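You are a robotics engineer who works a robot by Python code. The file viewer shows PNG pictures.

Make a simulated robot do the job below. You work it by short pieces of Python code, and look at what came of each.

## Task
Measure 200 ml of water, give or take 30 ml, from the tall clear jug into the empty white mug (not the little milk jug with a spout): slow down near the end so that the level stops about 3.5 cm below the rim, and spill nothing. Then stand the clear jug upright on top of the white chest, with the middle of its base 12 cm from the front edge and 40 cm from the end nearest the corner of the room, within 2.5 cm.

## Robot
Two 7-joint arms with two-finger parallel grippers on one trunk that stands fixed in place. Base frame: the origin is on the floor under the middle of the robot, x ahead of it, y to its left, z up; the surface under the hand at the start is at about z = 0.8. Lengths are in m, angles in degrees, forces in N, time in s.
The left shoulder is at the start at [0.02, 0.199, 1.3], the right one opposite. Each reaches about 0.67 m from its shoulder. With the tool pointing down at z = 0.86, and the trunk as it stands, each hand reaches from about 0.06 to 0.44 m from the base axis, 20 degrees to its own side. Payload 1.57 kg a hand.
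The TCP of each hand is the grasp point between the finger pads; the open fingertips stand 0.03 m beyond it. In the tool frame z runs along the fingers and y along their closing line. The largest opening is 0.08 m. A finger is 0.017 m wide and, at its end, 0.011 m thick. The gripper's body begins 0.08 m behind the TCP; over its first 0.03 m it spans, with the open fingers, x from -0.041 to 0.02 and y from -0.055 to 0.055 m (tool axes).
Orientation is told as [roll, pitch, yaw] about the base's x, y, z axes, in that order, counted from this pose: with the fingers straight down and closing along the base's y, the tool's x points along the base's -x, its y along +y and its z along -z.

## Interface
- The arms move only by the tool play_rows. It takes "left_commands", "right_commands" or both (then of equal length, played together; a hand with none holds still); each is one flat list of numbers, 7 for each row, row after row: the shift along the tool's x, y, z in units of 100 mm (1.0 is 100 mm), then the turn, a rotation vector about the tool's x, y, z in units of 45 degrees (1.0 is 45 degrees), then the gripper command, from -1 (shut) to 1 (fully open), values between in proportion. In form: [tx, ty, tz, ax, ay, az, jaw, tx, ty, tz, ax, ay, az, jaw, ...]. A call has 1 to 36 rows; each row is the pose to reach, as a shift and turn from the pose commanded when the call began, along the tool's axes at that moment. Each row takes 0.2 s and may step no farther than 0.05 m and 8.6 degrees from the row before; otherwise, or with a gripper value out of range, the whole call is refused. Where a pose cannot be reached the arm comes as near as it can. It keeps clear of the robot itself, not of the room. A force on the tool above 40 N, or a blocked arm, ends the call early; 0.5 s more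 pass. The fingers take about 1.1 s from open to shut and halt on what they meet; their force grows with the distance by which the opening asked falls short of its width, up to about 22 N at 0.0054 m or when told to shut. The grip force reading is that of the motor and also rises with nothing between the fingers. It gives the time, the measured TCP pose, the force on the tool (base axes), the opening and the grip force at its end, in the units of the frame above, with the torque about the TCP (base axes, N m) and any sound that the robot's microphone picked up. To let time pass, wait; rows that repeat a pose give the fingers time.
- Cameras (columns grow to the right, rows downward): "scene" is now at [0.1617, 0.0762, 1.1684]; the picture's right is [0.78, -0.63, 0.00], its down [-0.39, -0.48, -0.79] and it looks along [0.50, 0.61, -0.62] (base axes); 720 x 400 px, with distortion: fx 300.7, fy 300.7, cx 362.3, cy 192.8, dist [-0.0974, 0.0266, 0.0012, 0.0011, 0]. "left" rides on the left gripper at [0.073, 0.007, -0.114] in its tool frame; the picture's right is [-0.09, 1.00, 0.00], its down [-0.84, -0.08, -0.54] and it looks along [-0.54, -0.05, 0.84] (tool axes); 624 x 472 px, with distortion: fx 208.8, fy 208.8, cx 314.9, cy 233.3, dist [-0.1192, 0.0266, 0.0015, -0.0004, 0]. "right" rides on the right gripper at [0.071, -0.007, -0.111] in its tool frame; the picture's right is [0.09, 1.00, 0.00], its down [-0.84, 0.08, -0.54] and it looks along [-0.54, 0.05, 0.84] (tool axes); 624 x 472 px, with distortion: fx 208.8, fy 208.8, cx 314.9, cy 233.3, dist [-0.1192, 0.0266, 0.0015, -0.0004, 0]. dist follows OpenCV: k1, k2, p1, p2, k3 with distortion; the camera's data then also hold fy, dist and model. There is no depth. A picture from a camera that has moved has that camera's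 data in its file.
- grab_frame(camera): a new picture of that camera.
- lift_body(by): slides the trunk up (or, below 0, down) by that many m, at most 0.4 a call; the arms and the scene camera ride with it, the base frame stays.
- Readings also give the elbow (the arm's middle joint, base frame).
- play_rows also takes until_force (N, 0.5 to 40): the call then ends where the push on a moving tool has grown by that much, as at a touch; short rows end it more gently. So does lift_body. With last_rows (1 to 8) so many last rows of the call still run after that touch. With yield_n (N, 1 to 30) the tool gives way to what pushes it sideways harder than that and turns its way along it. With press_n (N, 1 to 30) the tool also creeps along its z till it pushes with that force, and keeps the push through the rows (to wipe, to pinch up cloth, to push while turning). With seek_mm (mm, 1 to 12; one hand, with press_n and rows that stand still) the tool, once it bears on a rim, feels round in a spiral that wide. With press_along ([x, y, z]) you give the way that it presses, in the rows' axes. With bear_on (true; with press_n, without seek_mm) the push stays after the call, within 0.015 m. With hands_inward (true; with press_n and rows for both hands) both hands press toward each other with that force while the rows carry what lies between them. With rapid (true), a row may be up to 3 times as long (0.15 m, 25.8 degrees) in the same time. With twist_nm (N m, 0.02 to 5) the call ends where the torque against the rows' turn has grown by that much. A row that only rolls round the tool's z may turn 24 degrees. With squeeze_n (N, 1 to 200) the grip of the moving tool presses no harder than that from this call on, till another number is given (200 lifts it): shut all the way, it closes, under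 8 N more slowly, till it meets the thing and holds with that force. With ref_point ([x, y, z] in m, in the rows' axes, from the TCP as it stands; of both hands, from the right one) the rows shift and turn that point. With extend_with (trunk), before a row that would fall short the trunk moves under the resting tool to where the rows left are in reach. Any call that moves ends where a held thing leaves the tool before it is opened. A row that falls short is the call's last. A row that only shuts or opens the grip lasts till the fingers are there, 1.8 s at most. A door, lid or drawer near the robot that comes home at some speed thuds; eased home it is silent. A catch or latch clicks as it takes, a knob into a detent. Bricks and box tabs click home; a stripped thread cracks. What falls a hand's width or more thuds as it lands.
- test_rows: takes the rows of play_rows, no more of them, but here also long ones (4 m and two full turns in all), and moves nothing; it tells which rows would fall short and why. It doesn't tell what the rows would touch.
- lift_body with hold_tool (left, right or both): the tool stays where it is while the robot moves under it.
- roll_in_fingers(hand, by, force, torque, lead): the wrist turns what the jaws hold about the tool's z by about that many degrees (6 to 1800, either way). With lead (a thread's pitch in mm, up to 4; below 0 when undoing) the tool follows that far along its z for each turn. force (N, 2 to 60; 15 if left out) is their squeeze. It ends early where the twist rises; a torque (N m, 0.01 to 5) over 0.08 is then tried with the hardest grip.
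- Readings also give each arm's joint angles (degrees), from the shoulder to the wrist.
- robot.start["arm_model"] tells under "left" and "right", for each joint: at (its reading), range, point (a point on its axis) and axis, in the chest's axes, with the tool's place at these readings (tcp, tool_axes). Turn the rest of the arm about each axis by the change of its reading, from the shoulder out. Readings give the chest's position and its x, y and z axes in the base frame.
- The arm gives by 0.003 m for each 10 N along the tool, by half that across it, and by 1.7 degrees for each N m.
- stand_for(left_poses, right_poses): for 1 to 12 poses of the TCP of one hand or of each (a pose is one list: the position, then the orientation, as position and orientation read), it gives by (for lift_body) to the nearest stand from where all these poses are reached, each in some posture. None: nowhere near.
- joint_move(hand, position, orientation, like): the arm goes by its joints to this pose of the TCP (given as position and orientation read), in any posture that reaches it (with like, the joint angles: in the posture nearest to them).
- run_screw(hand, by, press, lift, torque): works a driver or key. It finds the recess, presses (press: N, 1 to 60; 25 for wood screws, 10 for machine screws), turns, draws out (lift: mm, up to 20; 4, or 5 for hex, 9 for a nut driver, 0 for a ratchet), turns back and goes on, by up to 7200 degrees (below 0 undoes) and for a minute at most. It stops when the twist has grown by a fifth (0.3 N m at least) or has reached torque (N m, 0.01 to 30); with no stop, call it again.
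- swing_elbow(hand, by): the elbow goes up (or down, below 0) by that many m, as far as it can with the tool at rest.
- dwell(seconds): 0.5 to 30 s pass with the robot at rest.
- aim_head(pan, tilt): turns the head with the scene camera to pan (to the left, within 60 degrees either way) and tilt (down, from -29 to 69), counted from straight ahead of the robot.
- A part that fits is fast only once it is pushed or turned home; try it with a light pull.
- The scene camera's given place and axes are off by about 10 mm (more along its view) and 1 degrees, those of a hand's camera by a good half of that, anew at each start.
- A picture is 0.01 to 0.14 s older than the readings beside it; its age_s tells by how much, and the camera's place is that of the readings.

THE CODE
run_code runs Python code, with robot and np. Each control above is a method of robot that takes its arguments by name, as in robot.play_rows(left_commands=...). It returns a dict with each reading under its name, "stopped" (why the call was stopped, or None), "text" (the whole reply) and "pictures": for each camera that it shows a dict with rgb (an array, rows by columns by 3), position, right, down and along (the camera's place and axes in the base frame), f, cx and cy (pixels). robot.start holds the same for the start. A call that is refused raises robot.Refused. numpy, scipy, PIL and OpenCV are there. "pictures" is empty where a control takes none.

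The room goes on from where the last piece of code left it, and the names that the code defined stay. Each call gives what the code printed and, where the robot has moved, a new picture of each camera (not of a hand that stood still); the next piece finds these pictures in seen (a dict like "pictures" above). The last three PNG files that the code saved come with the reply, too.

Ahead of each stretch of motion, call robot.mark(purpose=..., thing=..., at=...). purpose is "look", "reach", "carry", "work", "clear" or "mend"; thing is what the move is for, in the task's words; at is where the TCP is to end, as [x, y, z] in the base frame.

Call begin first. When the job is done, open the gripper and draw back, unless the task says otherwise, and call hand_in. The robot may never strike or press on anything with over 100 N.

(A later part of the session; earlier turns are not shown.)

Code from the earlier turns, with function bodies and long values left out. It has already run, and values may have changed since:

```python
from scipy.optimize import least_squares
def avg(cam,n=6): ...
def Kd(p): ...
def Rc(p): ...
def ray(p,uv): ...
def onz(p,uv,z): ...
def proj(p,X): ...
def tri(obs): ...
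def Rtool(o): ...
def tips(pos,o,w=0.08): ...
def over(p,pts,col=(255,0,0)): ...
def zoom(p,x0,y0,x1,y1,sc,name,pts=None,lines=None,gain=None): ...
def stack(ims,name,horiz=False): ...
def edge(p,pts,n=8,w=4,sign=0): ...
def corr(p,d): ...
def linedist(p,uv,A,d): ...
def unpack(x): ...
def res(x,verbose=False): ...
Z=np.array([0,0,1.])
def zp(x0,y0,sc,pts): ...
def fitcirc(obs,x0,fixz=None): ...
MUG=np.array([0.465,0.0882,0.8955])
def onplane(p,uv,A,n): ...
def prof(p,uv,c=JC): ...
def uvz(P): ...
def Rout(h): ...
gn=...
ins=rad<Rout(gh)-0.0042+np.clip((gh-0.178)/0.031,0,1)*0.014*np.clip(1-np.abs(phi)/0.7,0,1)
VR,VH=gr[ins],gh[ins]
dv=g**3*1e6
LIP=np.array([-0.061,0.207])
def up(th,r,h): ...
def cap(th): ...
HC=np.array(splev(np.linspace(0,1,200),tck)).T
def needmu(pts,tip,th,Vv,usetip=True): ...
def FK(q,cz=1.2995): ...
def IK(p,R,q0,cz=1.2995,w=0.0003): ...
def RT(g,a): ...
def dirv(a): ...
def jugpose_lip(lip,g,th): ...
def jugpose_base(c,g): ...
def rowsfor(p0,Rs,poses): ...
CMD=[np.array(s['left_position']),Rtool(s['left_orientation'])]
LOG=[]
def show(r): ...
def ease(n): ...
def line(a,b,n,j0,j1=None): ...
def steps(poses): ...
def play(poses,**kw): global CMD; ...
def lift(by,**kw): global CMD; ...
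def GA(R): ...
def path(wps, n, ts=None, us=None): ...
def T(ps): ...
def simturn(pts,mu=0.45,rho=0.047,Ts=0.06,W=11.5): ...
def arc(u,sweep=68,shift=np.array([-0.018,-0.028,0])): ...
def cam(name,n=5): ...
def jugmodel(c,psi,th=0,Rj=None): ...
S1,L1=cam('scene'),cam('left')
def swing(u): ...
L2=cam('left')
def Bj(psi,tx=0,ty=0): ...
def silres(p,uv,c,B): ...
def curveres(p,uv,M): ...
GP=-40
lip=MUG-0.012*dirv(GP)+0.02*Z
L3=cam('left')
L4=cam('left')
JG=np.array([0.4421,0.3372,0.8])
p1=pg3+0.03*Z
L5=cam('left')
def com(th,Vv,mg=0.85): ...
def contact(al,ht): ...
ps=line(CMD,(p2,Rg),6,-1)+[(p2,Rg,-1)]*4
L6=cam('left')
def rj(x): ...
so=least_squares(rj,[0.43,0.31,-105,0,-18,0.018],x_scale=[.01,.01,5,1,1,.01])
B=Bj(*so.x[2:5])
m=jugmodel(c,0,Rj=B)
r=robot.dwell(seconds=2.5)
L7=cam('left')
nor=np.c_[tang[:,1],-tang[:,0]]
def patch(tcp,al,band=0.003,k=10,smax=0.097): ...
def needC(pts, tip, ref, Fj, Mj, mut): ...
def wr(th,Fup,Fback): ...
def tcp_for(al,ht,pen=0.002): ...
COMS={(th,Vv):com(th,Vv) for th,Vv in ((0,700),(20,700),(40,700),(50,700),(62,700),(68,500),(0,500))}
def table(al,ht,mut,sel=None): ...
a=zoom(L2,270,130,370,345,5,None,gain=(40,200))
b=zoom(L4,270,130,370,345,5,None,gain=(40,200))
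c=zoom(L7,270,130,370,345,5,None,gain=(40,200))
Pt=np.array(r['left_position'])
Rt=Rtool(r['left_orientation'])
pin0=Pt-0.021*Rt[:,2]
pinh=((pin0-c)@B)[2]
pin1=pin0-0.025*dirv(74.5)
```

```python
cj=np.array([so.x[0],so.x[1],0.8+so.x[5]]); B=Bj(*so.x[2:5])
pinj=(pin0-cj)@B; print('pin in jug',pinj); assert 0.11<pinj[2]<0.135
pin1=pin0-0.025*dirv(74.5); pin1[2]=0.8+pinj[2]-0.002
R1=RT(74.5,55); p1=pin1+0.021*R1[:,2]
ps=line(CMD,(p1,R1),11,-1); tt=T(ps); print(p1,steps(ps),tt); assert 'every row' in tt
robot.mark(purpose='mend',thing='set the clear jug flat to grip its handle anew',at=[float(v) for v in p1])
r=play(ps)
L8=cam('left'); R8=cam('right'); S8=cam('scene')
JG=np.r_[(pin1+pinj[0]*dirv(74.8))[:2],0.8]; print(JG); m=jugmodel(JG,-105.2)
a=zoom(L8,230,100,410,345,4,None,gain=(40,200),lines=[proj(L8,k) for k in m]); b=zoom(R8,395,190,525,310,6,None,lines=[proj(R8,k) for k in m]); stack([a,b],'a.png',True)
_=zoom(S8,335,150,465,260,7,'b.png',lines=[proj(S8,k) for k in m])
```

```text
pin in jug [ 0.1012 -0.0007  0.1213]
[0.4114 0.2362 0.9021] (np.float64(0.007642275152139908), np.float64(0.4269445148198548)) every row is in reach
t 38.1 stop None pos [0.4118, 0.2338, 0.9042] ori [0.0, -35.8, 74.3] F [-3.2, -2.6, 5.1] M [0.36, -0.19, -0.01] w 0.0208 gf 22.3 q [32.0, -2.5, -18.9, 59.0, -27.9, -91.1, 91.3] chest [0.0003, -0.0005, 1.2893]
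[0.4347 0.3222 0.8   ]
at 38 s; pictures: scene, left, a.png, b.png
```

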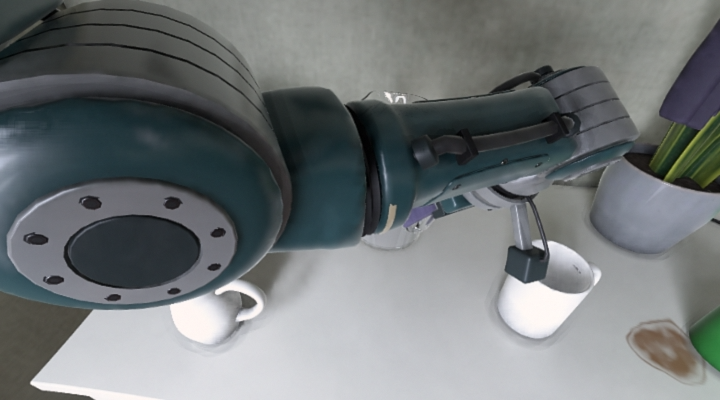

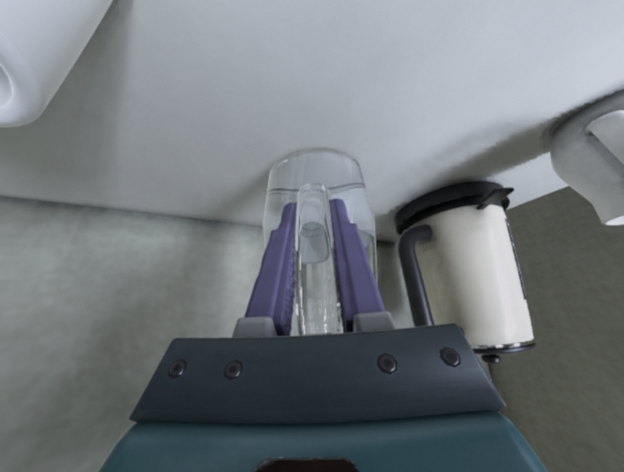

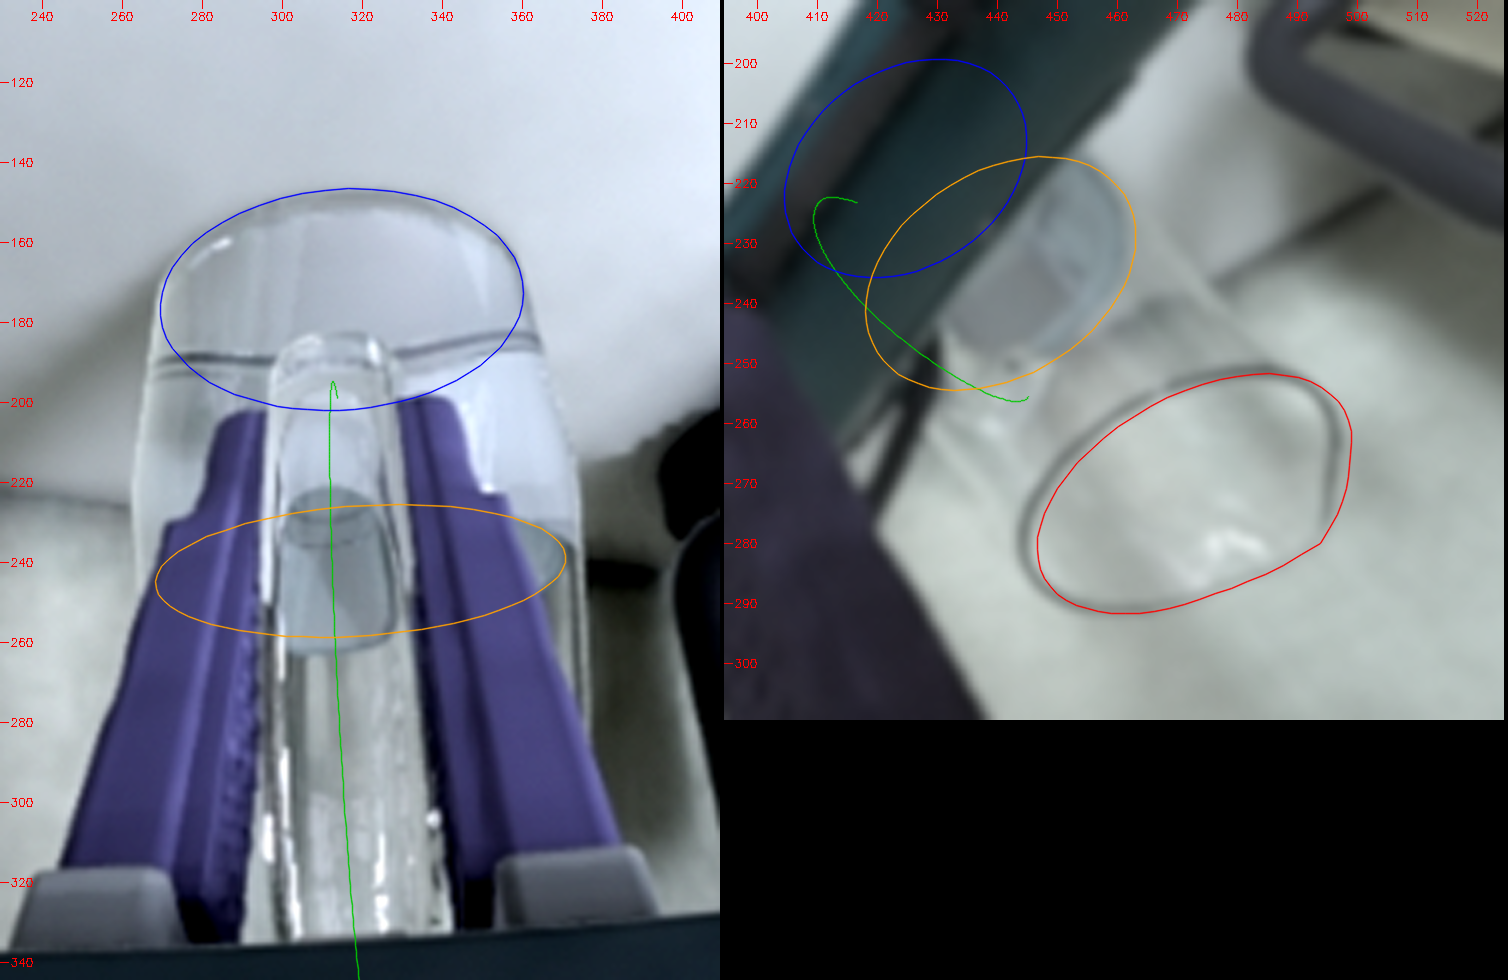

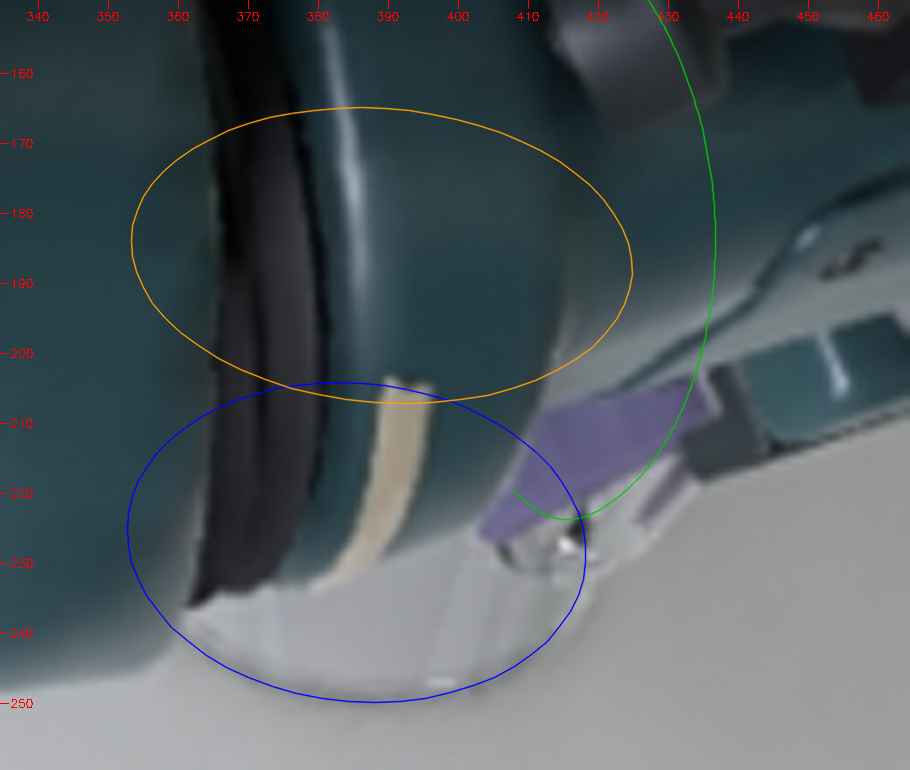

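```python
silL=zp(230,100,4,[(157,310),(144,390),(133,480),(135,580),(538,320),(565,420),(584,520),(589,640)])
baseL=zp(230,100,4,[(190,250),(260,205),(350,191),(440,203),(500,240)])
baseS=zp(335,150,7,[(215,640),(290,685),(380,700),(480,688),(550,650)])
rimR2=zp(395,190,6,[(1022-724,530),(1045-724,472),(1105-724,415),(1185-724,380),(1270-724,368),(1325-724,398),(1337-724,445),(1328-724,515),(1050-724,596),(1105-724,613),(1190-724,602)])
def rj(x):
    c=np.array([x[0],x[1],0.8]); B=Bj(x[2],0,x[3]); m=jugmodel(c,0,Rj=B)
    return np.r_[silres(L8,silL,c,B),curveres(S8,baseS,m[2]),curveres(L8,baseL,m[2])*0.7,curveres(R8,rimR2,m[0]),curveres(L8,[(312.5,200),(314.5,260),(318.5,320)],m[1]),x[3]/3]
s8=least_squares(rj,[0.434,0.32,-105,0],x_scale=[.01,.01,5,1]); print(s8.x,np.round(s8.fun,1))
Pt=np.array(r['left_position']); Rt=Rtool(r['left_orientation']); cj=np.array([s8.x[0],s8.x[1],0.8]); B=Bj(s8.x[2],0,s8.x[3])
print('tcp in jug',(Pt-cj)@B,'want',tcp_for(58,0.083,0.002))
for sy in(-1,1):
    q=(Pt+Rt@np.array([-0.008,sy*0.011,0.03])-cj)@B; print(q,'gap',np.hypot(*q[:2])-Rout(q[2]))
# where is the palm's leading edge? assume it lies at the same tool x as the screws
for uv in [(200,337.5),(300,336),(400,329)]:
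    P=onplane(L8,[uv],Pt+Rt@np.array([0.019,0,0]),Rt[:,0])[0]; print(Rt.T@(P-Pt))
for al,ht in ((57,0.081),(58,0.083),(60,0.083),(62,0.083)):
    print(al,ht,table(al,ht,0.3),table(al,ht,0.6))
```

```text
[   0.4354    0.3231 -105.9364    1.8457] [ 0.4 -0.6  0.6  0.2  0.   0.5  1.3  0.8  2.3  0.9  0.5  0.5  1.2  0.6
  0.4  0.8  0.2  0.2  0.1  0.2  0.1  0.4  0.3  0.   0.5  0.1  0.2  0.3
  0.5  0.   0.1  0.1  0.6]
tcp in jug [0.0889 0.0018 0.1071] want [0.0784 0.1042]
[0.0655 0.0127 0.0867] gap 0.009394189081823545
[ 0.0656 -0.0093  0.0867] gap 0.008916855803229366
[ 0.019  -0.0269 -0.0815]
[ 0.019  -0.     -0.0817]
[ 0.019   0.0248 -0.0817]
57 0.081 [24.2, 23.5, 20.2, 17.7, 20.8, 32.5, 20.9] [19.3, 19.8, 18.4, 16.9, 20.8, 32.5, 16.6]
58 0.083 [23.9, 23.1, 19.6, 17.1, 28.2, 41.5, 20.7] [19.0, 19.5, 18.0, 16.5, 28.2, 41.5, 16.4]
60 0.083 [22.9, 22.2, 18.9, 16.4, 37.4, 51.1, 19.8] [18.2, 19.0, 17.5, 16.1, 37.4, 51.1, 15.7]
62 0.083 [22.0, 21.4, 18.2, 15.9, 47.6, 61.9, 19.0] [17.7, 18.5, 17.1, 15.7, 47.6, 61.9, 15.3]
at 38 s; pictures: none, as the robot has not moved
```

```python
tj=tcp_for(59,0.083,0.002); Rg=RT(74.5,59)
rnow=(cj-Pt)@dirv(74.5)
pg4=Pt+(rnow-(tj[0]-0.004))*dirv(74.5); pg4[2]=0.8+tj[1]-0.0003
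print(rnow,tj,pg4)
robot.mark(purpose='mend',thing='grip on the handle of the clear jug',at=[float(v) for v in pg4])
ps=[(CMD[0],CMD[1],-0.28)]+line(CMD,(pg4,Rg),6,-0.28)+[(pg4,Rg,-1),(pg4,Rg,-1)]
tt=T(ps); print(tt); assert 'every row' in tt
r=play(ps,squeeze_n=200); G0=r; print(r.get('left_mean force'))
L9=cam('left'); R9=cam('right'); S9=cam('scene')
JG=np.r_[(np.array(r['left_position'])+tj[0]*dirv(74.5))[:2],0.8]; print(JG); m=jugmodel(JG,-105.5)
a=zoom(L9,230,120,410,345,4,None,gain=(40,200),lines=[proj(L9,k) for k in m]); b=zoom(R9,395,190,525,310,6,None,lines=[proj(R9,k) for k in m]); _=stack([a,b],'a.png',True)
```

```text
0.09235365467128807 [0.078  0.1046] [0.4167 0.2515 0.9043]
every row is in reach
t 41.6 stop None pos [0.4167, 0.249, 0.9037] ori [-0.1, -30.6, 74.5] F [-0.8, -4.2, 0.2] M [-0.08, 0.05, 0.02] w 0.0209 gf 22.0 q [32.8, 0.0, -14.8, 60.3, -22.7, -90.5, 86.6] chest [0.0003, -0.0009, 1.2892]
[-1.02, -4.19, 0.87]
[0.4375 0.3242 0.8   ]
at 42 s; pictures: scene, left, a.png
```

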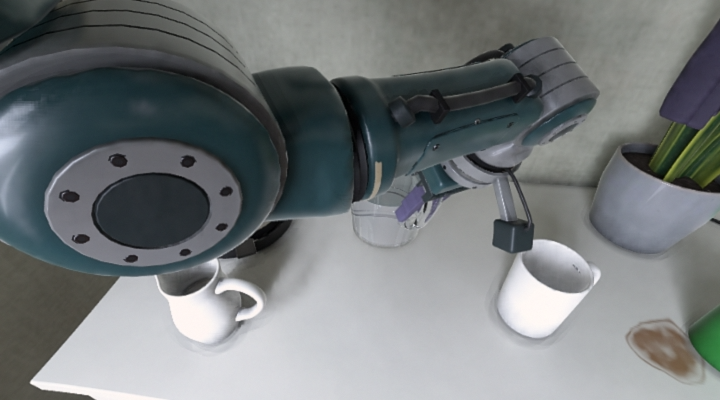

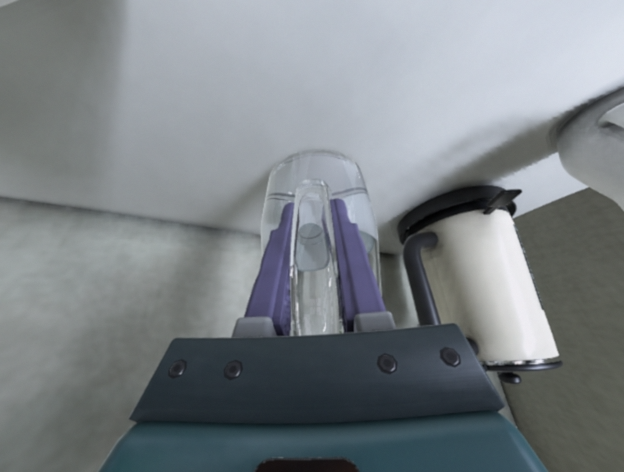

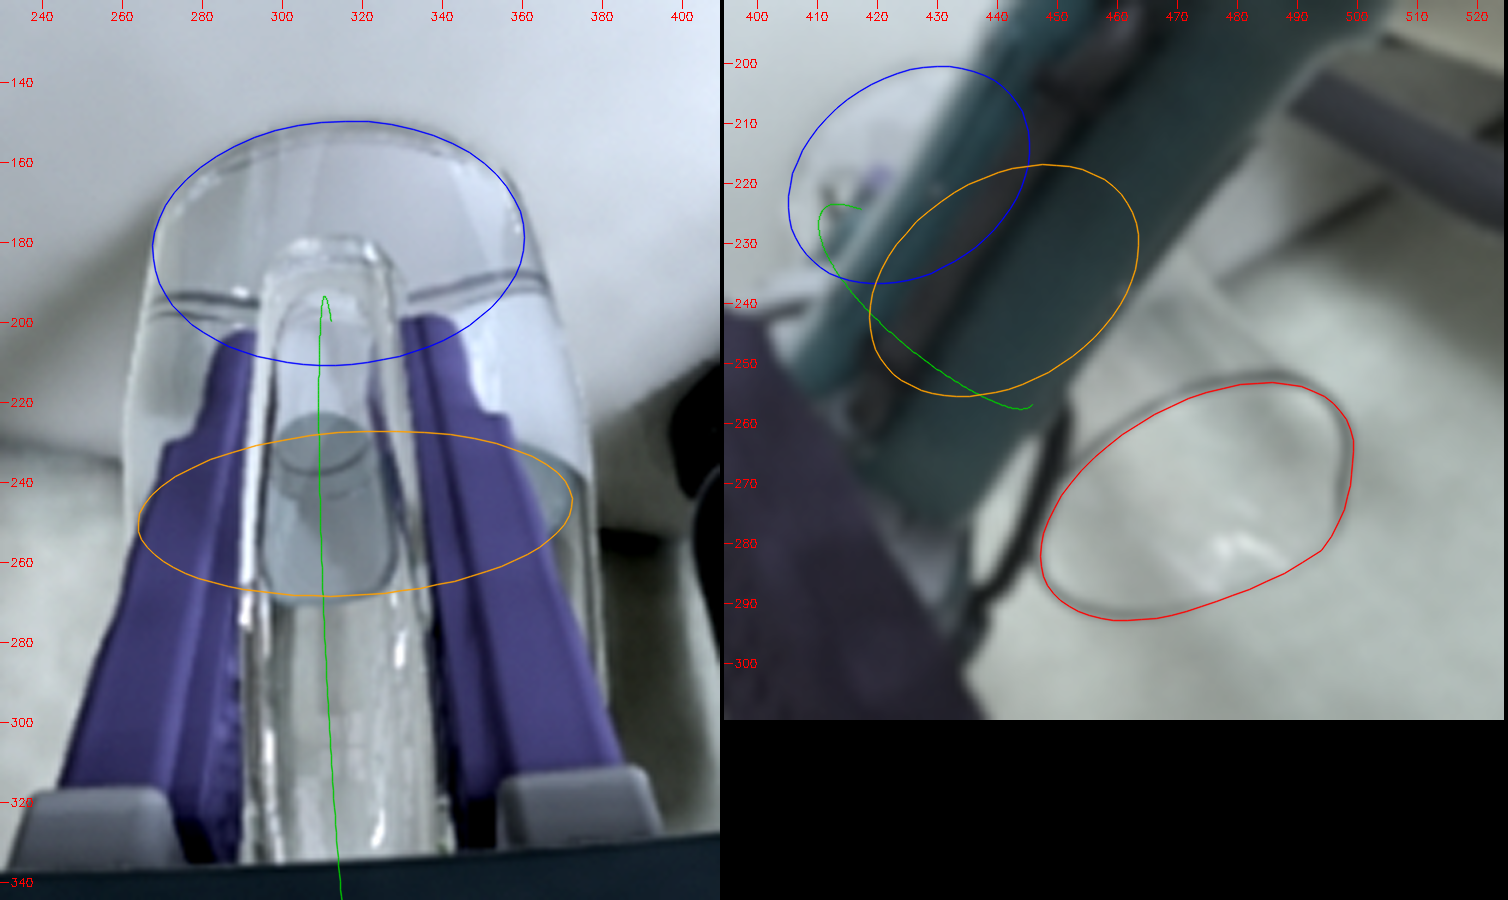

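```python
p2=CMD[0]+0.028*Z-0.002*dirv(74.5)
robot.mark(purpose='carry',thing='clear jug to the white mug',at=[float(v) for v in jugpose_lip(lip,GP,55)[0]])
ps=line(CMD,(p2,Rg),9,-1)+[(p2,Rg,-1)]*3
r=play(ps); print(CMD[0],r.get('left_mean force'))
L10=cam('left'); R10=cam('right'); S10=cam('scene')
a=zoom(L9,230,120,410,345,4,None,gain=(40,200)); b=zoom(L10,230,120,410,345,4,None,gain=(40,200)); stack([a,b],'a.png',True)
a=zoom(R10,395,190,525,310,6,None); b=zoom(S10,335,140,465,260,6,None); _=stack([a,b],'b.png',True)
```

```text
t 45.3 stop None pos [0.4168, 0.2496, 0.9315] ori [0.2, -30.7, 74.5] F [-0.5, -0.3, -16.4] M [-1.06, 0.29, 0.01] w 0.0209 gf 22.2 q [33.3, 0.3, -14.3, 66.8, -22.9, -96.8, 83.3] chest [-0.0007, -0.0007, 1.2896]
[0.4162 0.2496 0.9323] [-0.13, 0.21, -15.75]
at 45 s; pictures: scene, left, a.png, b.png
```

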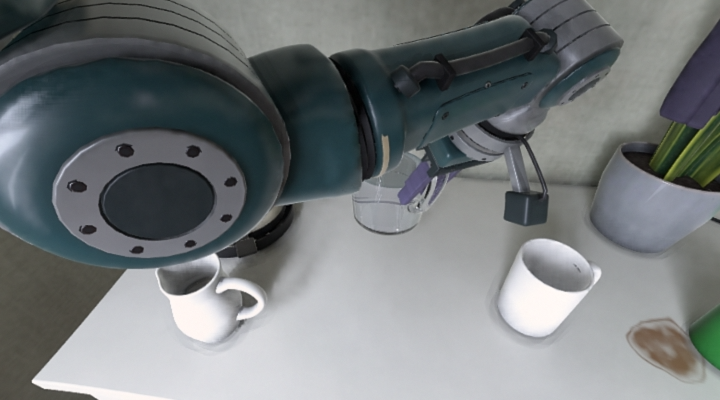

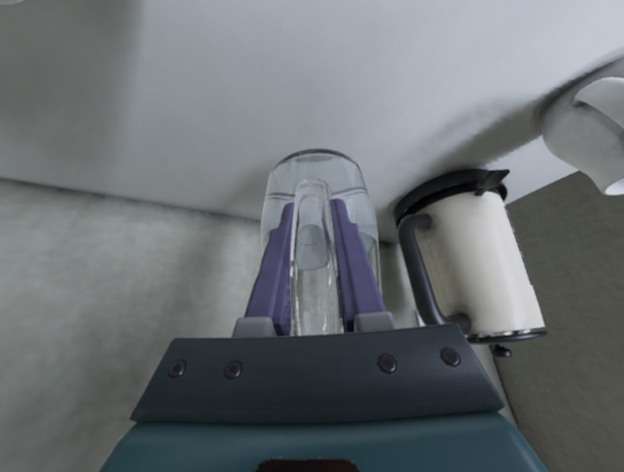

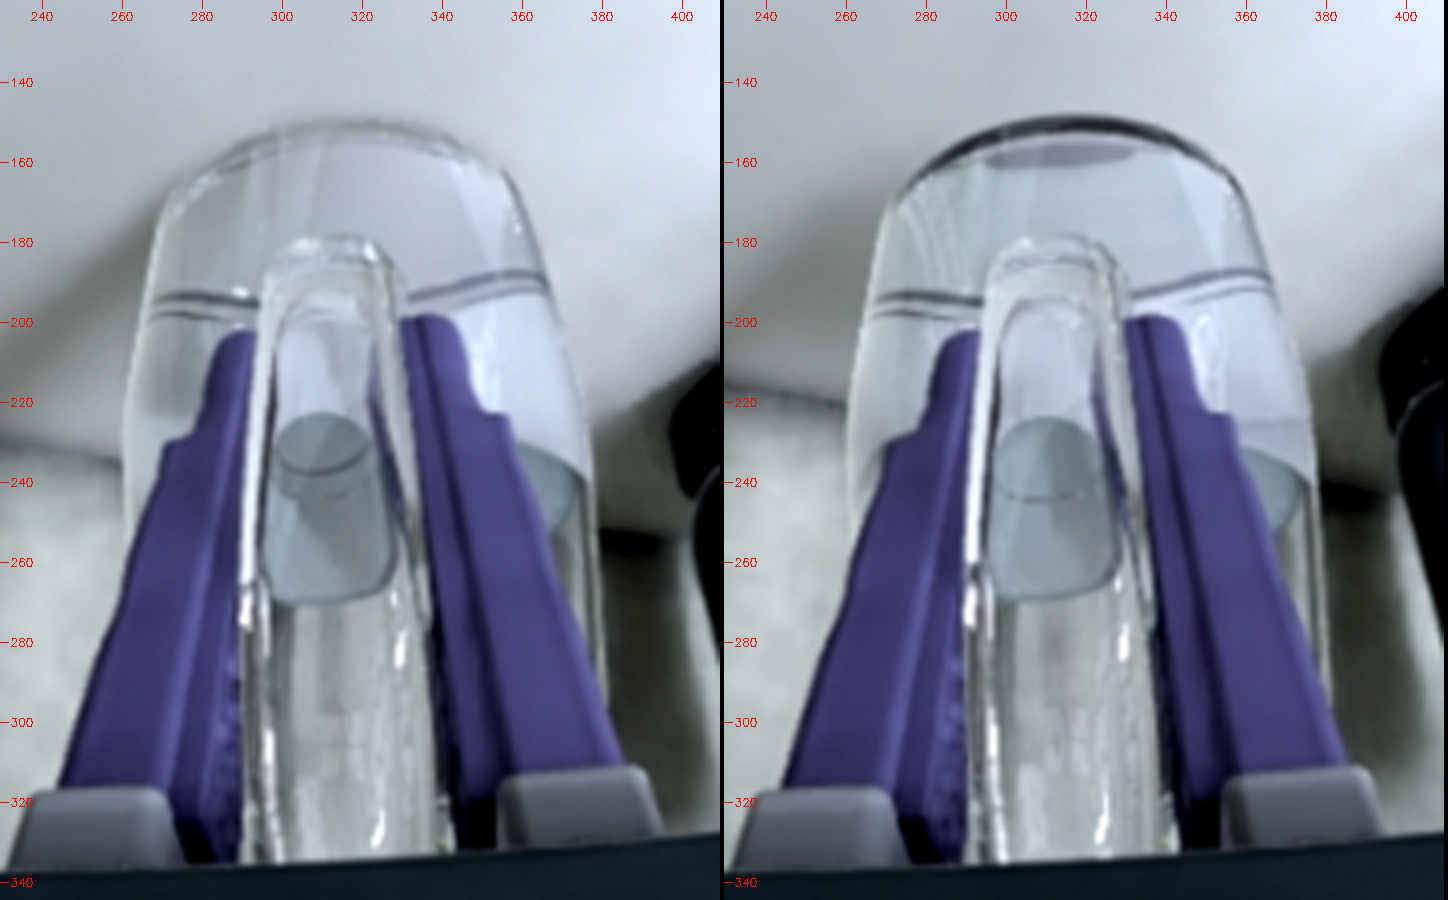

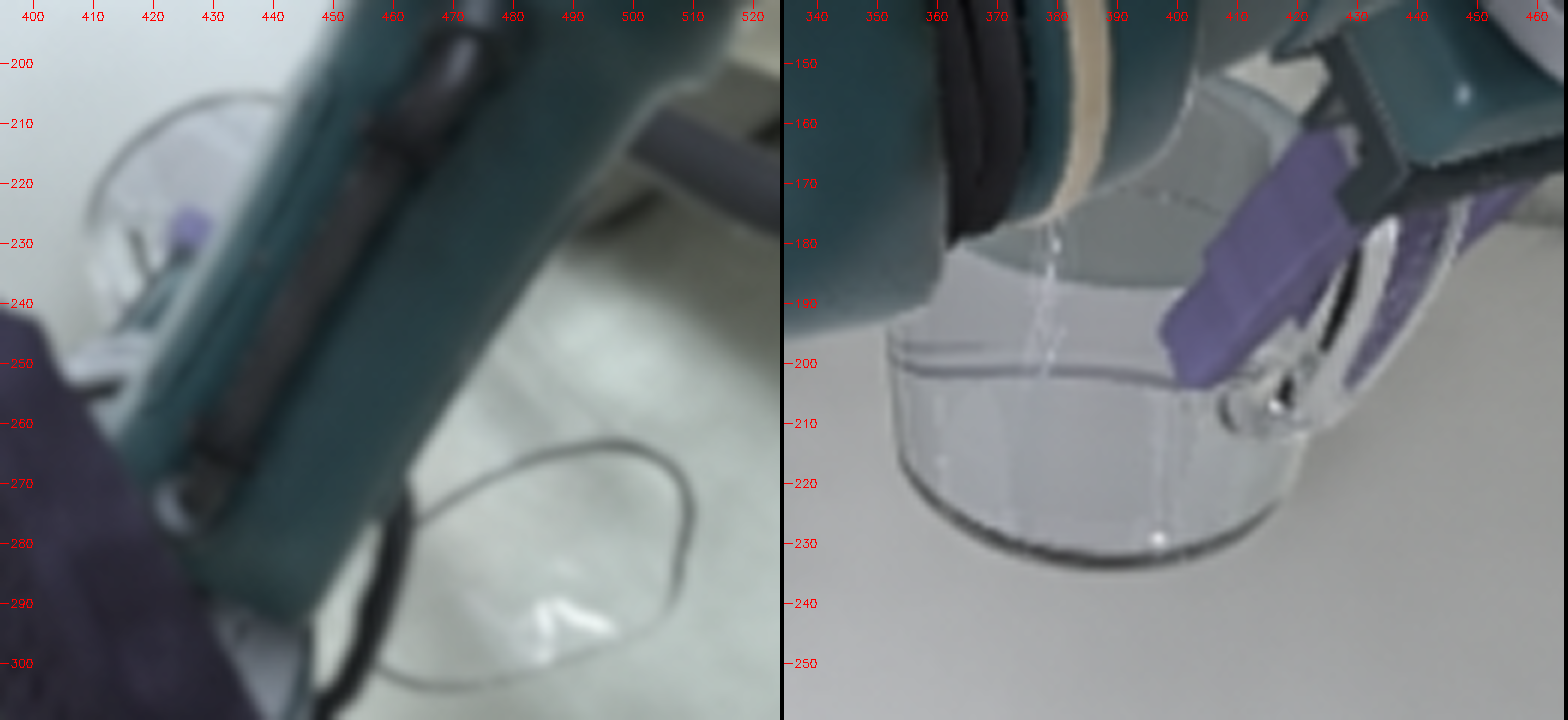

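```python
AL=59.; TCPJ=np.array([0.078,0.1046])
W0=r['left_mean force'][2]
def jugframe(p,R):
    # jug base centre and axes (r, n, up) from the tool pose
    a=np.radians(AL); Rin=np.array([[np.sin(a),0,-np.cos(a)],[0,-1,0],[-np.cos(a),0,-np.sin(a)]]) # tool axes in jug frame (columns)
    B=R@Rin.T; return p-B@np.array([TCPJ[0],0,TCPJ[1]]),B
a_=np.linspace(0,2*np.pi,37)
CLOUD=np.vstack([np.c_[Rout(h)*np.cos(a_),Rout(h)*np.sin(a_),np.full(37,h)] for h in np.linspace(0,0.209,43)]+[np.array([[-0.062,0,0.207],[-0.058,0,0.2],[-0.052,0,0.192]])])
def clear(p,R):
    cb,B=jugframe(p,R); P=cb+CLOUD@B.T; camh=p+R@np.array([0.08,0.007,-0.125])
    def cyl(Q,c,rad,top): return np.hypot(np.maximum(np.linalg.norm(Q[:,:2]-c,axis=1)-rad,0),np.maximum(Q[:,2]-top,0)).min()
    obs=[(MUG[:2],0.039,0.8955),(np.array([0.33,0.41]),0.025,1.01),(np.array([0.245,0.495]),0.1,1.05),(np.array([0.165,0.315]),0.06,0.9),(np.array([0.70,0.10]),0.085,1.3)]
    return np.r_[P[:,2].min()-0.8,[cyl(P,*o) for o in obs],min(cyl(camh[None],*o) for o in obs)-0.035]
def pose_edge(E,g,th):
    t=np.radians(th); d=TCPJ-np.array([-0.054,0]); return np.array(E)-(d[0]*np.cos(t)-d[1]*np.sin(t))*dirv(g)+(d[0]*np.sin(t)+d[1]*np.cos(t))*Z
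def lip_of(p,R): cb,B=jugframe(p,R); return cb+B@np.array([LIP[0],0,LIP[1]])
for GP in (-40,-50,-60):
    lipxy=MUG-0.013*dirv(GP)
    pe,Re=jugpose_lip(np.r_[lipxy[:2],0.965],GP,46)
    pm=pose_edge([0.455,0.27,0.827],8,18)
    ps=path([[*CMD[0],74.5,59,-1],[*pm,8,77,-1],[*pe,GP,105,-1]],36)
    print('GP',GP,steps(ps),np.min([clear(p,R) for p,R,j in ps],0))
    tail=[(*jugpose_lip(np.r_[lipxy[:2],z],GP,t),-1) for t,z in ((52,0.948),(57,0.933),(61,0.922),(64,0.918),(67,0.916),(69,0.916),(71,0.916),(73,0.916),(76,0.916))]
    print(np.min([clear(p,R) for p,R,j in tail],0))
    print(robot.test_rows(left_commands=rowsfor(*CMD,ps[1::2]+tail))['text'])
```

```text
GP -40 (np.float64(0.00553161277731483), np.float64(5.473607256361308)) [0.0252 0.0419 0.0533 0.0982 0.0761 0.128  0.084 ]
[0.0277 0.0195 0.1091 0.1296 0.0698 0.1397 0.1614]
left hand would fall short: row 27 (row 27: joint 6 at its end (1 is at the shoulder); short by 0.009 m and 3.0 degrees; no clear posture reaches the last pose from here; it does with the tool turned by [-1.0, -13.0, -8.0] degrees about the base axes; with extend_with the robot looks for a place from which the rows are in reach)
GP -50 (np.float64(0.005012943171381354), np.float64(5.763558591051799)) [0.0252 0.0419 0.0533 0.0981 0.0833 0.1209 0.084 ]
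[0.0277 0.0195 0.0872 0.118  0.0743 0.1308 0.1473]
left hand would fall short: row 27 (row 27: the arm is stretched; short by 0.011 m and 4.0 degrees; the last pose is in reach with the trunk moved by -0.1 m; with extend_with the robot looks for a place from which the rows are in reach)
GP -60 (np.float64(0.0053211307098974085), np.float64(6.185957808061634)) [0.0252 0.0419 0.0532 0.0981 0.0997 0.1121 0.0838]
[0.0277 0.0195 0.0772 0.1139 0.0889 0.1219 0.1397]
left hand would fall short: row 26, 27 (row 26: the arm is stretched; short by 0.004 m and 1.0 degrees; the last pose is in reach with the trunk moved by -0.1 m; with extend_with the robot looks for a place from which the rows are in reach)
at 45 s; pictures: scene
```

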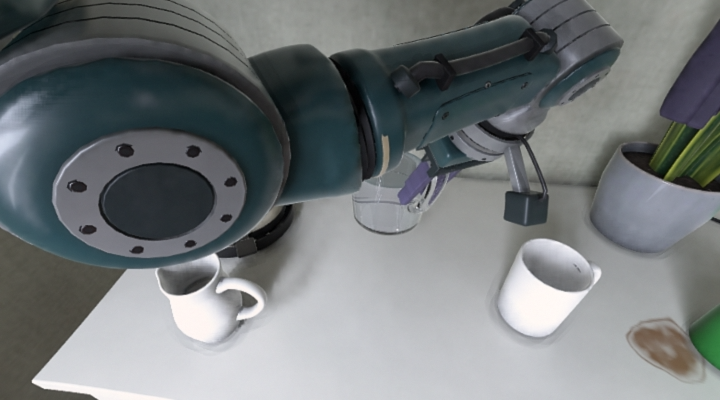

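```python
GP=-50; lipxy=MUG-0.013*dirv(GP)
pe,Re=jugpose_lip(np.r_[lipxy[:2],0.965],GP,46); pm=pose_edge([0.455,0.27,0.827],8,18)
ps=path([[*CMD[0],74.5,59,-1],[*pm,8,77,-1],[*pe,GP,105,-1]],36)
tt=T(ps); print(tt); assert 'every row' in tt
robot.mark(purpose='carry',thing='clear jug to the white mug',at=[float(v) for v in pe])
r=play(ps); print(CMD[0],r['left_elbow'])
def cur(r): return np.array(r['left_position']),Rtool(r['left_orientation'])
def views(r,tag=''):
    Lc,Rc_,Sc=cam('left',4),cam('right',6),cam('scene',6)
    cb,B=jugframe(*cur(r)); m=jugmodel(cb,0,Rj=B)[:3]
    return Lc,Rc_,Sc,m
La,Ra,Sa,m=views(r)
a=zoom(L10,230,120,410,345,4,None,gain=(40,200)); b=zoom(La,230,120,410,345,4,None,gain=(40,200)); stack([a,b],'a.png',True)
_=zoom(Sa,300,100,620,360,4,'b.png',lines=[proj(Sa,k) for k in m])
_=zoom(Ra,290,150,470,300,6,'c.png',lines=[proj(Ra,k) for k in m])
```

```text
every row is in reach
t 53.5 stop None pos [0.3491, 0.2291, 0.9933] ori [-0.1, 15.0, -49.8] F [-0.2, 0.0, -16.5] M [0.32, 0.27, -0.02] w 0.0209 gf 21.9 q [61.0, 36.3, -67.5, 84.3, 64.9, -106.7, -7.0] chest [-0.0006, -0.0008, 1.2918]
[0.3472 0.2286 0.9939] [0.2067, 0.3208, 1.1984]
at 53 s; pictures: scene, left, a.png, b.png, c.png
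```

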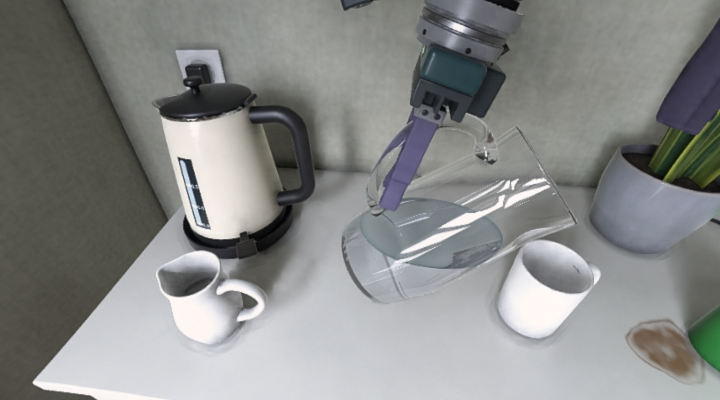

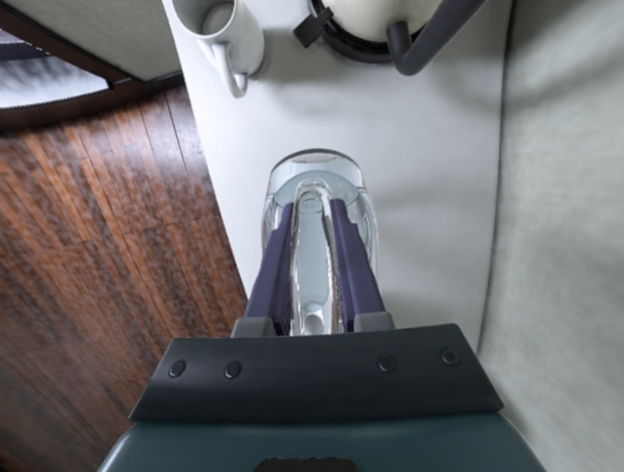

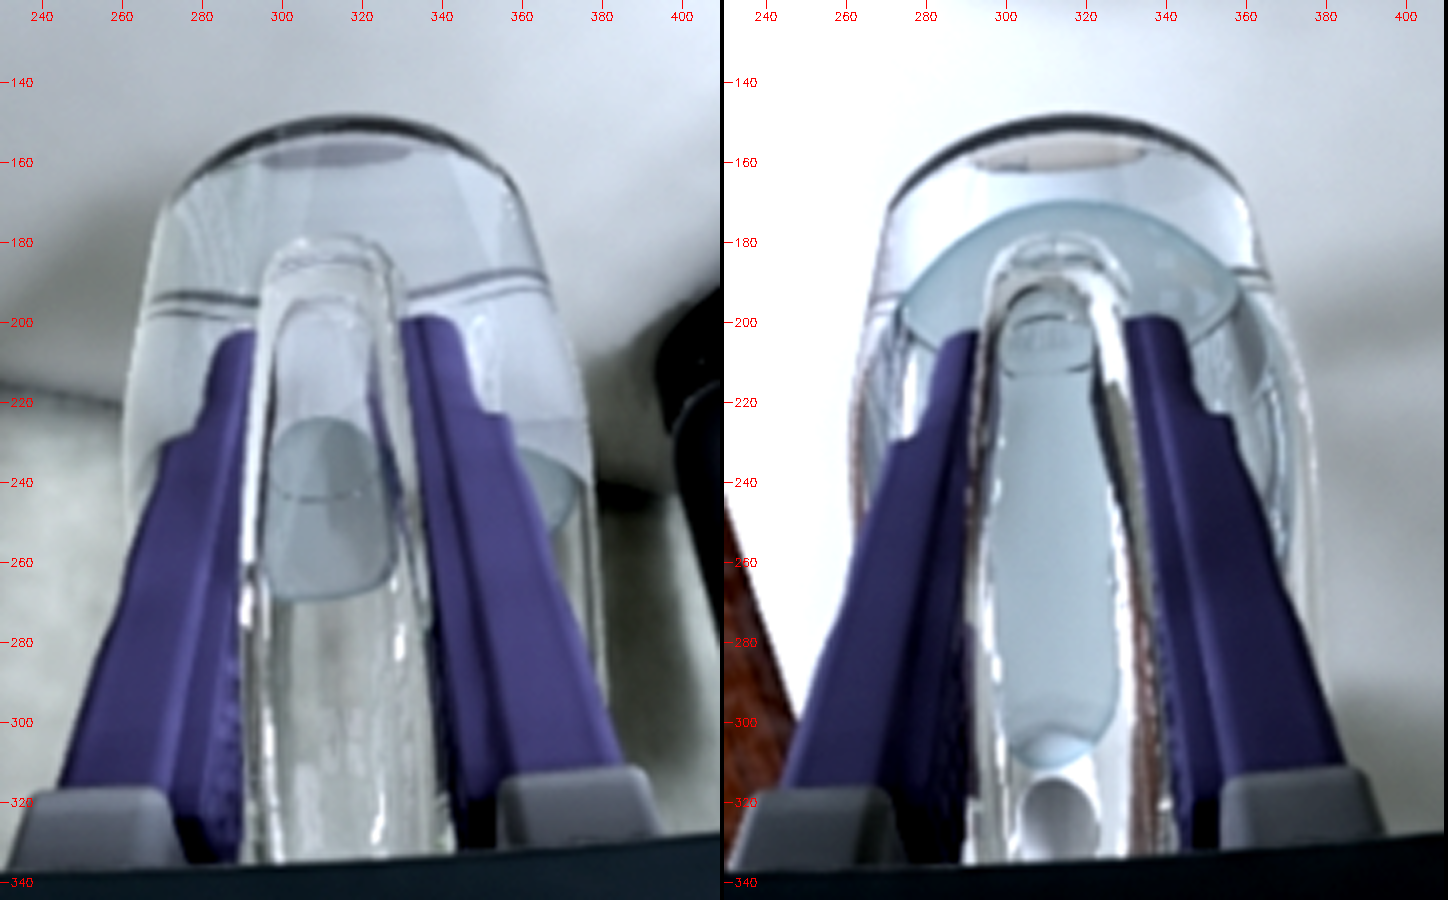

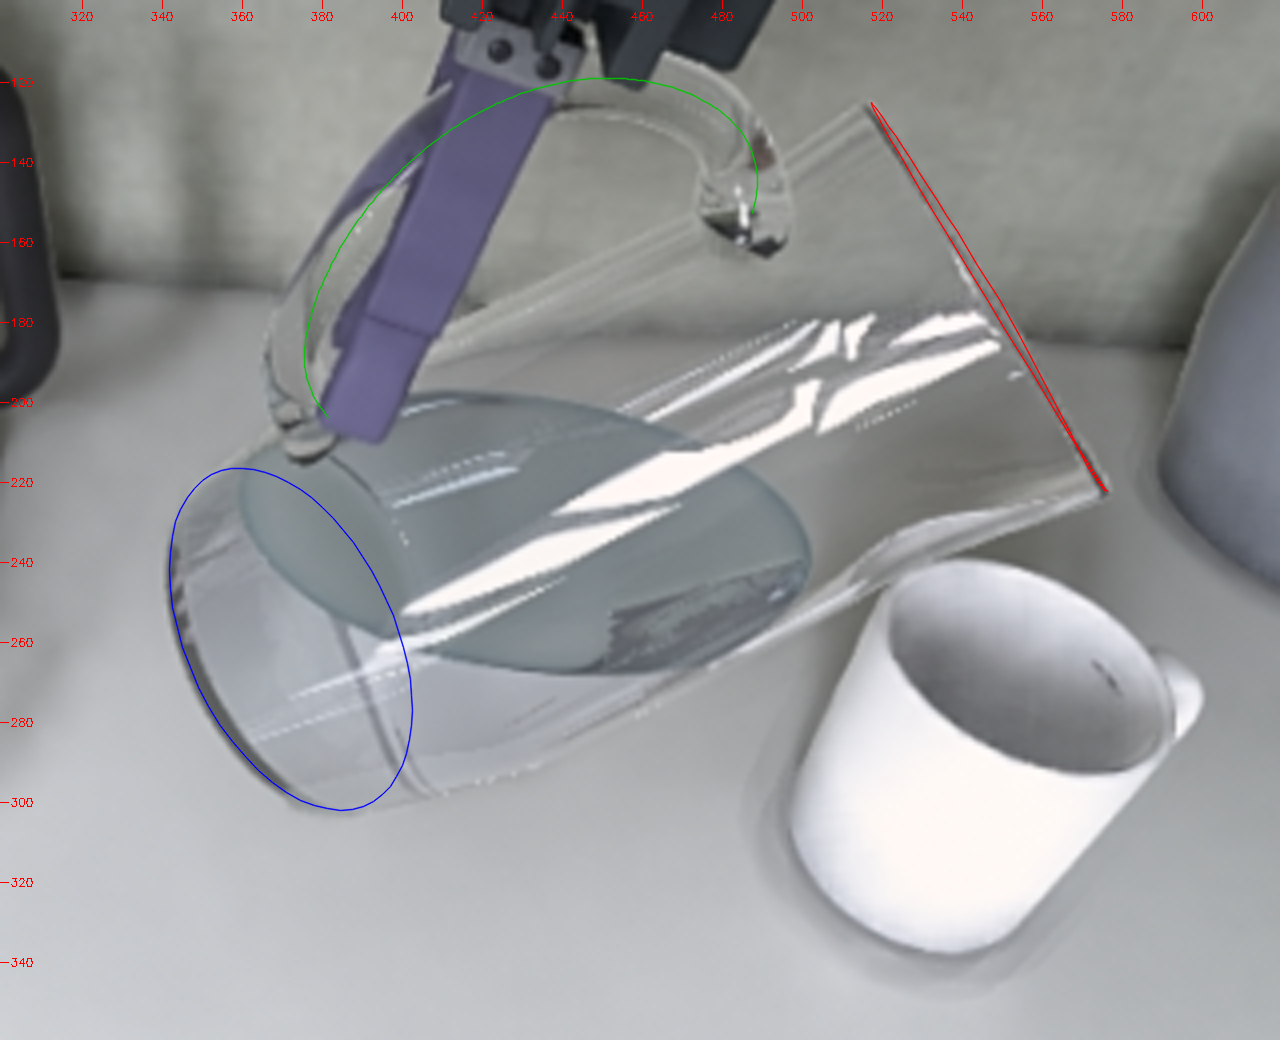

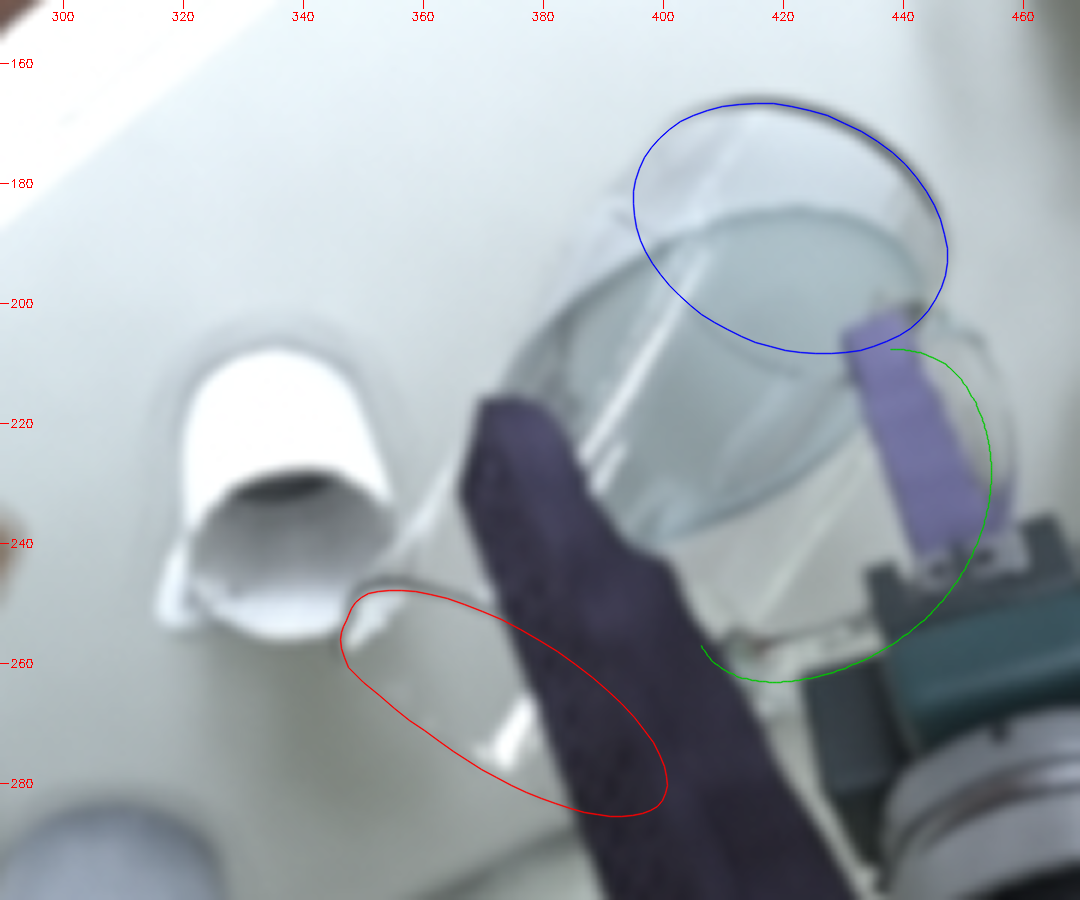

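```python
def Rin_(h,phi): return Rout(h)-0.0042+np.clip((h-0.178)/0.031,0,1)*0.014*np.clip(1-np.abs(phi)/0.7,0,1)
def waterline(cb,B,zw):
    out=[]; hh=np.linspace(-0.05,0.23,400)
    for ph in np.linspace(-np.pi,np.pi,121):
        rr=Rin_(np.clip(hh,0,0.209),ph); P=cb+np.c_[-rr*np.cos(ph),rr*np.sin(ph),hh]@B.T
        k=np.where((P[:-1,2]-zw)*(P[1:,2]-zw)<=0)[0]
        if len(k): k=k[0]; t=(zw-P[k,2])/(P[k+1,2]-P[k,2]); out.append(P[k]+t*(P[k+1]-P[k]))
    return np.array(out)
VN=gn[ins]
def volume(cb,B,zw): return ((cb[2]+VR*B[2,0]+VN*B[2,1]+VH*B[2,2])<zw).sum()*dv
cb,B=jugframe(*cur(r)); print('tilt',np.degrees(np.arccos(B[2,2])),'lip',lip_of(*cur(r)))
wp=zp(300,100,4,[(238,500),(270,560),(350,618),(470,660),(600,675),(720,660),(790,612),(812,555),(785,492),(690,437),(570,403),(470,392)])
f_=lambda x: curveres(Sa,wp,waterline(cb,B,x[0]))
sw=least_squares(f_,[0.925],x_scale=0.002,diff_step=1e-4); print(sw.x,np.round(sw.fun,1),volume(cb,B,sw.x[0]))
wr_=zp(290,150,6,[(510,370),(570,300),(680,235),(800,207),(880,228),(920,280),(850,440),(750,510)])
f_=lambda x: curveres(Ra,wr_,waterline(cb,B,x[0]))
sw2=least_squares(f_,[0.925],x_scale=0.002,diff_step=1e-4); print(sw2.x,np.round(sw2.fun,1),volume(cb,B,sw2.x[0]))
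a_=np.linspace(0,2*np.pi,61)
def mugring(rad,dz): return MUG+np.c_[rad*np.cos(a_),rad*np.sin(a_),np.full(61,-dz)]
_=zoom(Sa,300,100,620,360,4,'b.png',lines=[proj(Sa,waterline(cb,B,sw.x[0])),proj(Sa,mugring(0.0389,0)),proj(Sa,mugring(0.0358,0.035))])
Sref,Rref=Sa,Ra
```

```text
tilt 46.000100443578596 lip [0.459  0.0991 0.9644]
[0.9265] [3.8 2.3 1.2 0.6 1.1 2.9 2.7 3.8 4.1 0.8 1.1 1.4] 718.416
[0.9218] [0.6 0.5 0.3 0.1 0.1 0.4 0.2 0.2] 662.024
at 53 s; pictures: b.png
```

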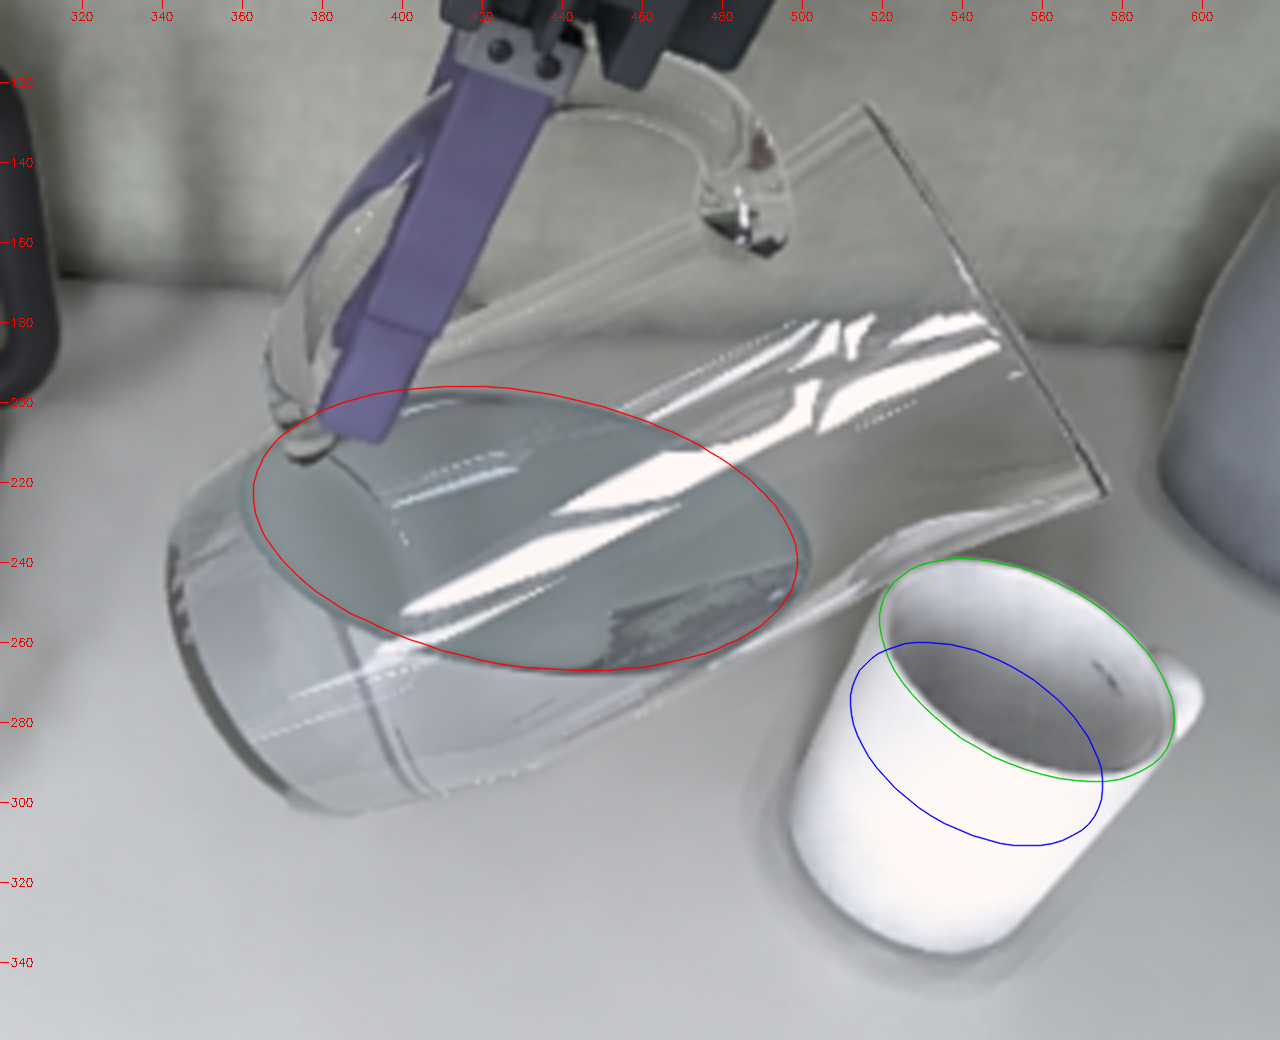

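```python
def lipz(th): return float(np.interp(th,[46,52,57,61,64,67,80],[0.965,0.948,0.933,0.923,0.919,0.917,0.917]))
OFF=np.zeros(3)
def pourpose(th): return (*jugpose_lip(np.r_[lipxy[:2],lipz(th)]+OFF,GP,th),-1)
TH=46.
def tilt(to,n,hold=0,us=None):
    global TH
    ps=[pourpose(TH+(to-TH)*u) for u in (ease(n) if us is None else us)]+[pourpose(to)]*hold
    tt=T(ps); assert 'every row' in tt, tt
    r=play(ps); TH=to; print('mean',r.get('left_mean force'),'elbow',r['left_elbow'],'lip',lip_of(*cur(r)),'tool tilt',GA(cur(r)[1])[1]-AL); return r
def report(r):
    global La,Ra,Sa
    La,Ra,Sa,m=views(r)
    a=zoom(L10,250,135,390,235,4,None,gain=(40,220)); b=zoom(La,250,135,390,235,4,None,gain=(40,220)); c_=zoom(Ra,305,195,385,275,8,None); stack([stack([a,b],None),c_],'a.png',True)
    zoom(Sa,310,90,620,350,4,'b.png',lines=[proj(Sa,k) for k in m])
    zoom(Sa,495,205,615,315,9,'c.png')
robot.mark(purpose='work',thing='pour 200 ml of water into the white mug',at=[float(v) for v in pourpose(67.5)[0]])
r=tilt(60,14,hold=4); report(r)
```

```text
t 57.1 stop None pos [0.355, 0.2187, 0.994] ori [-0.3, 29.3, -50.2] F [-0.1, -0.2, -15.0] M [0.17, 0.17, -0.04] w 0.0209 gf 21.4 q [73.1, 21.4, -87.9, 61.1, 73.4, -107.7, -9.7] chest [-0.0002, -0.0002, 1.2938]
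mean [0.26, -0.02, -15.77] elbow [0.2412, 0.2642, 1.2268] lip [0.4561 0.0975 0.924 ] tool tilt 60.30059010673891
at 58 s; pictures: scene, left, a.png, b.png, c.png
```

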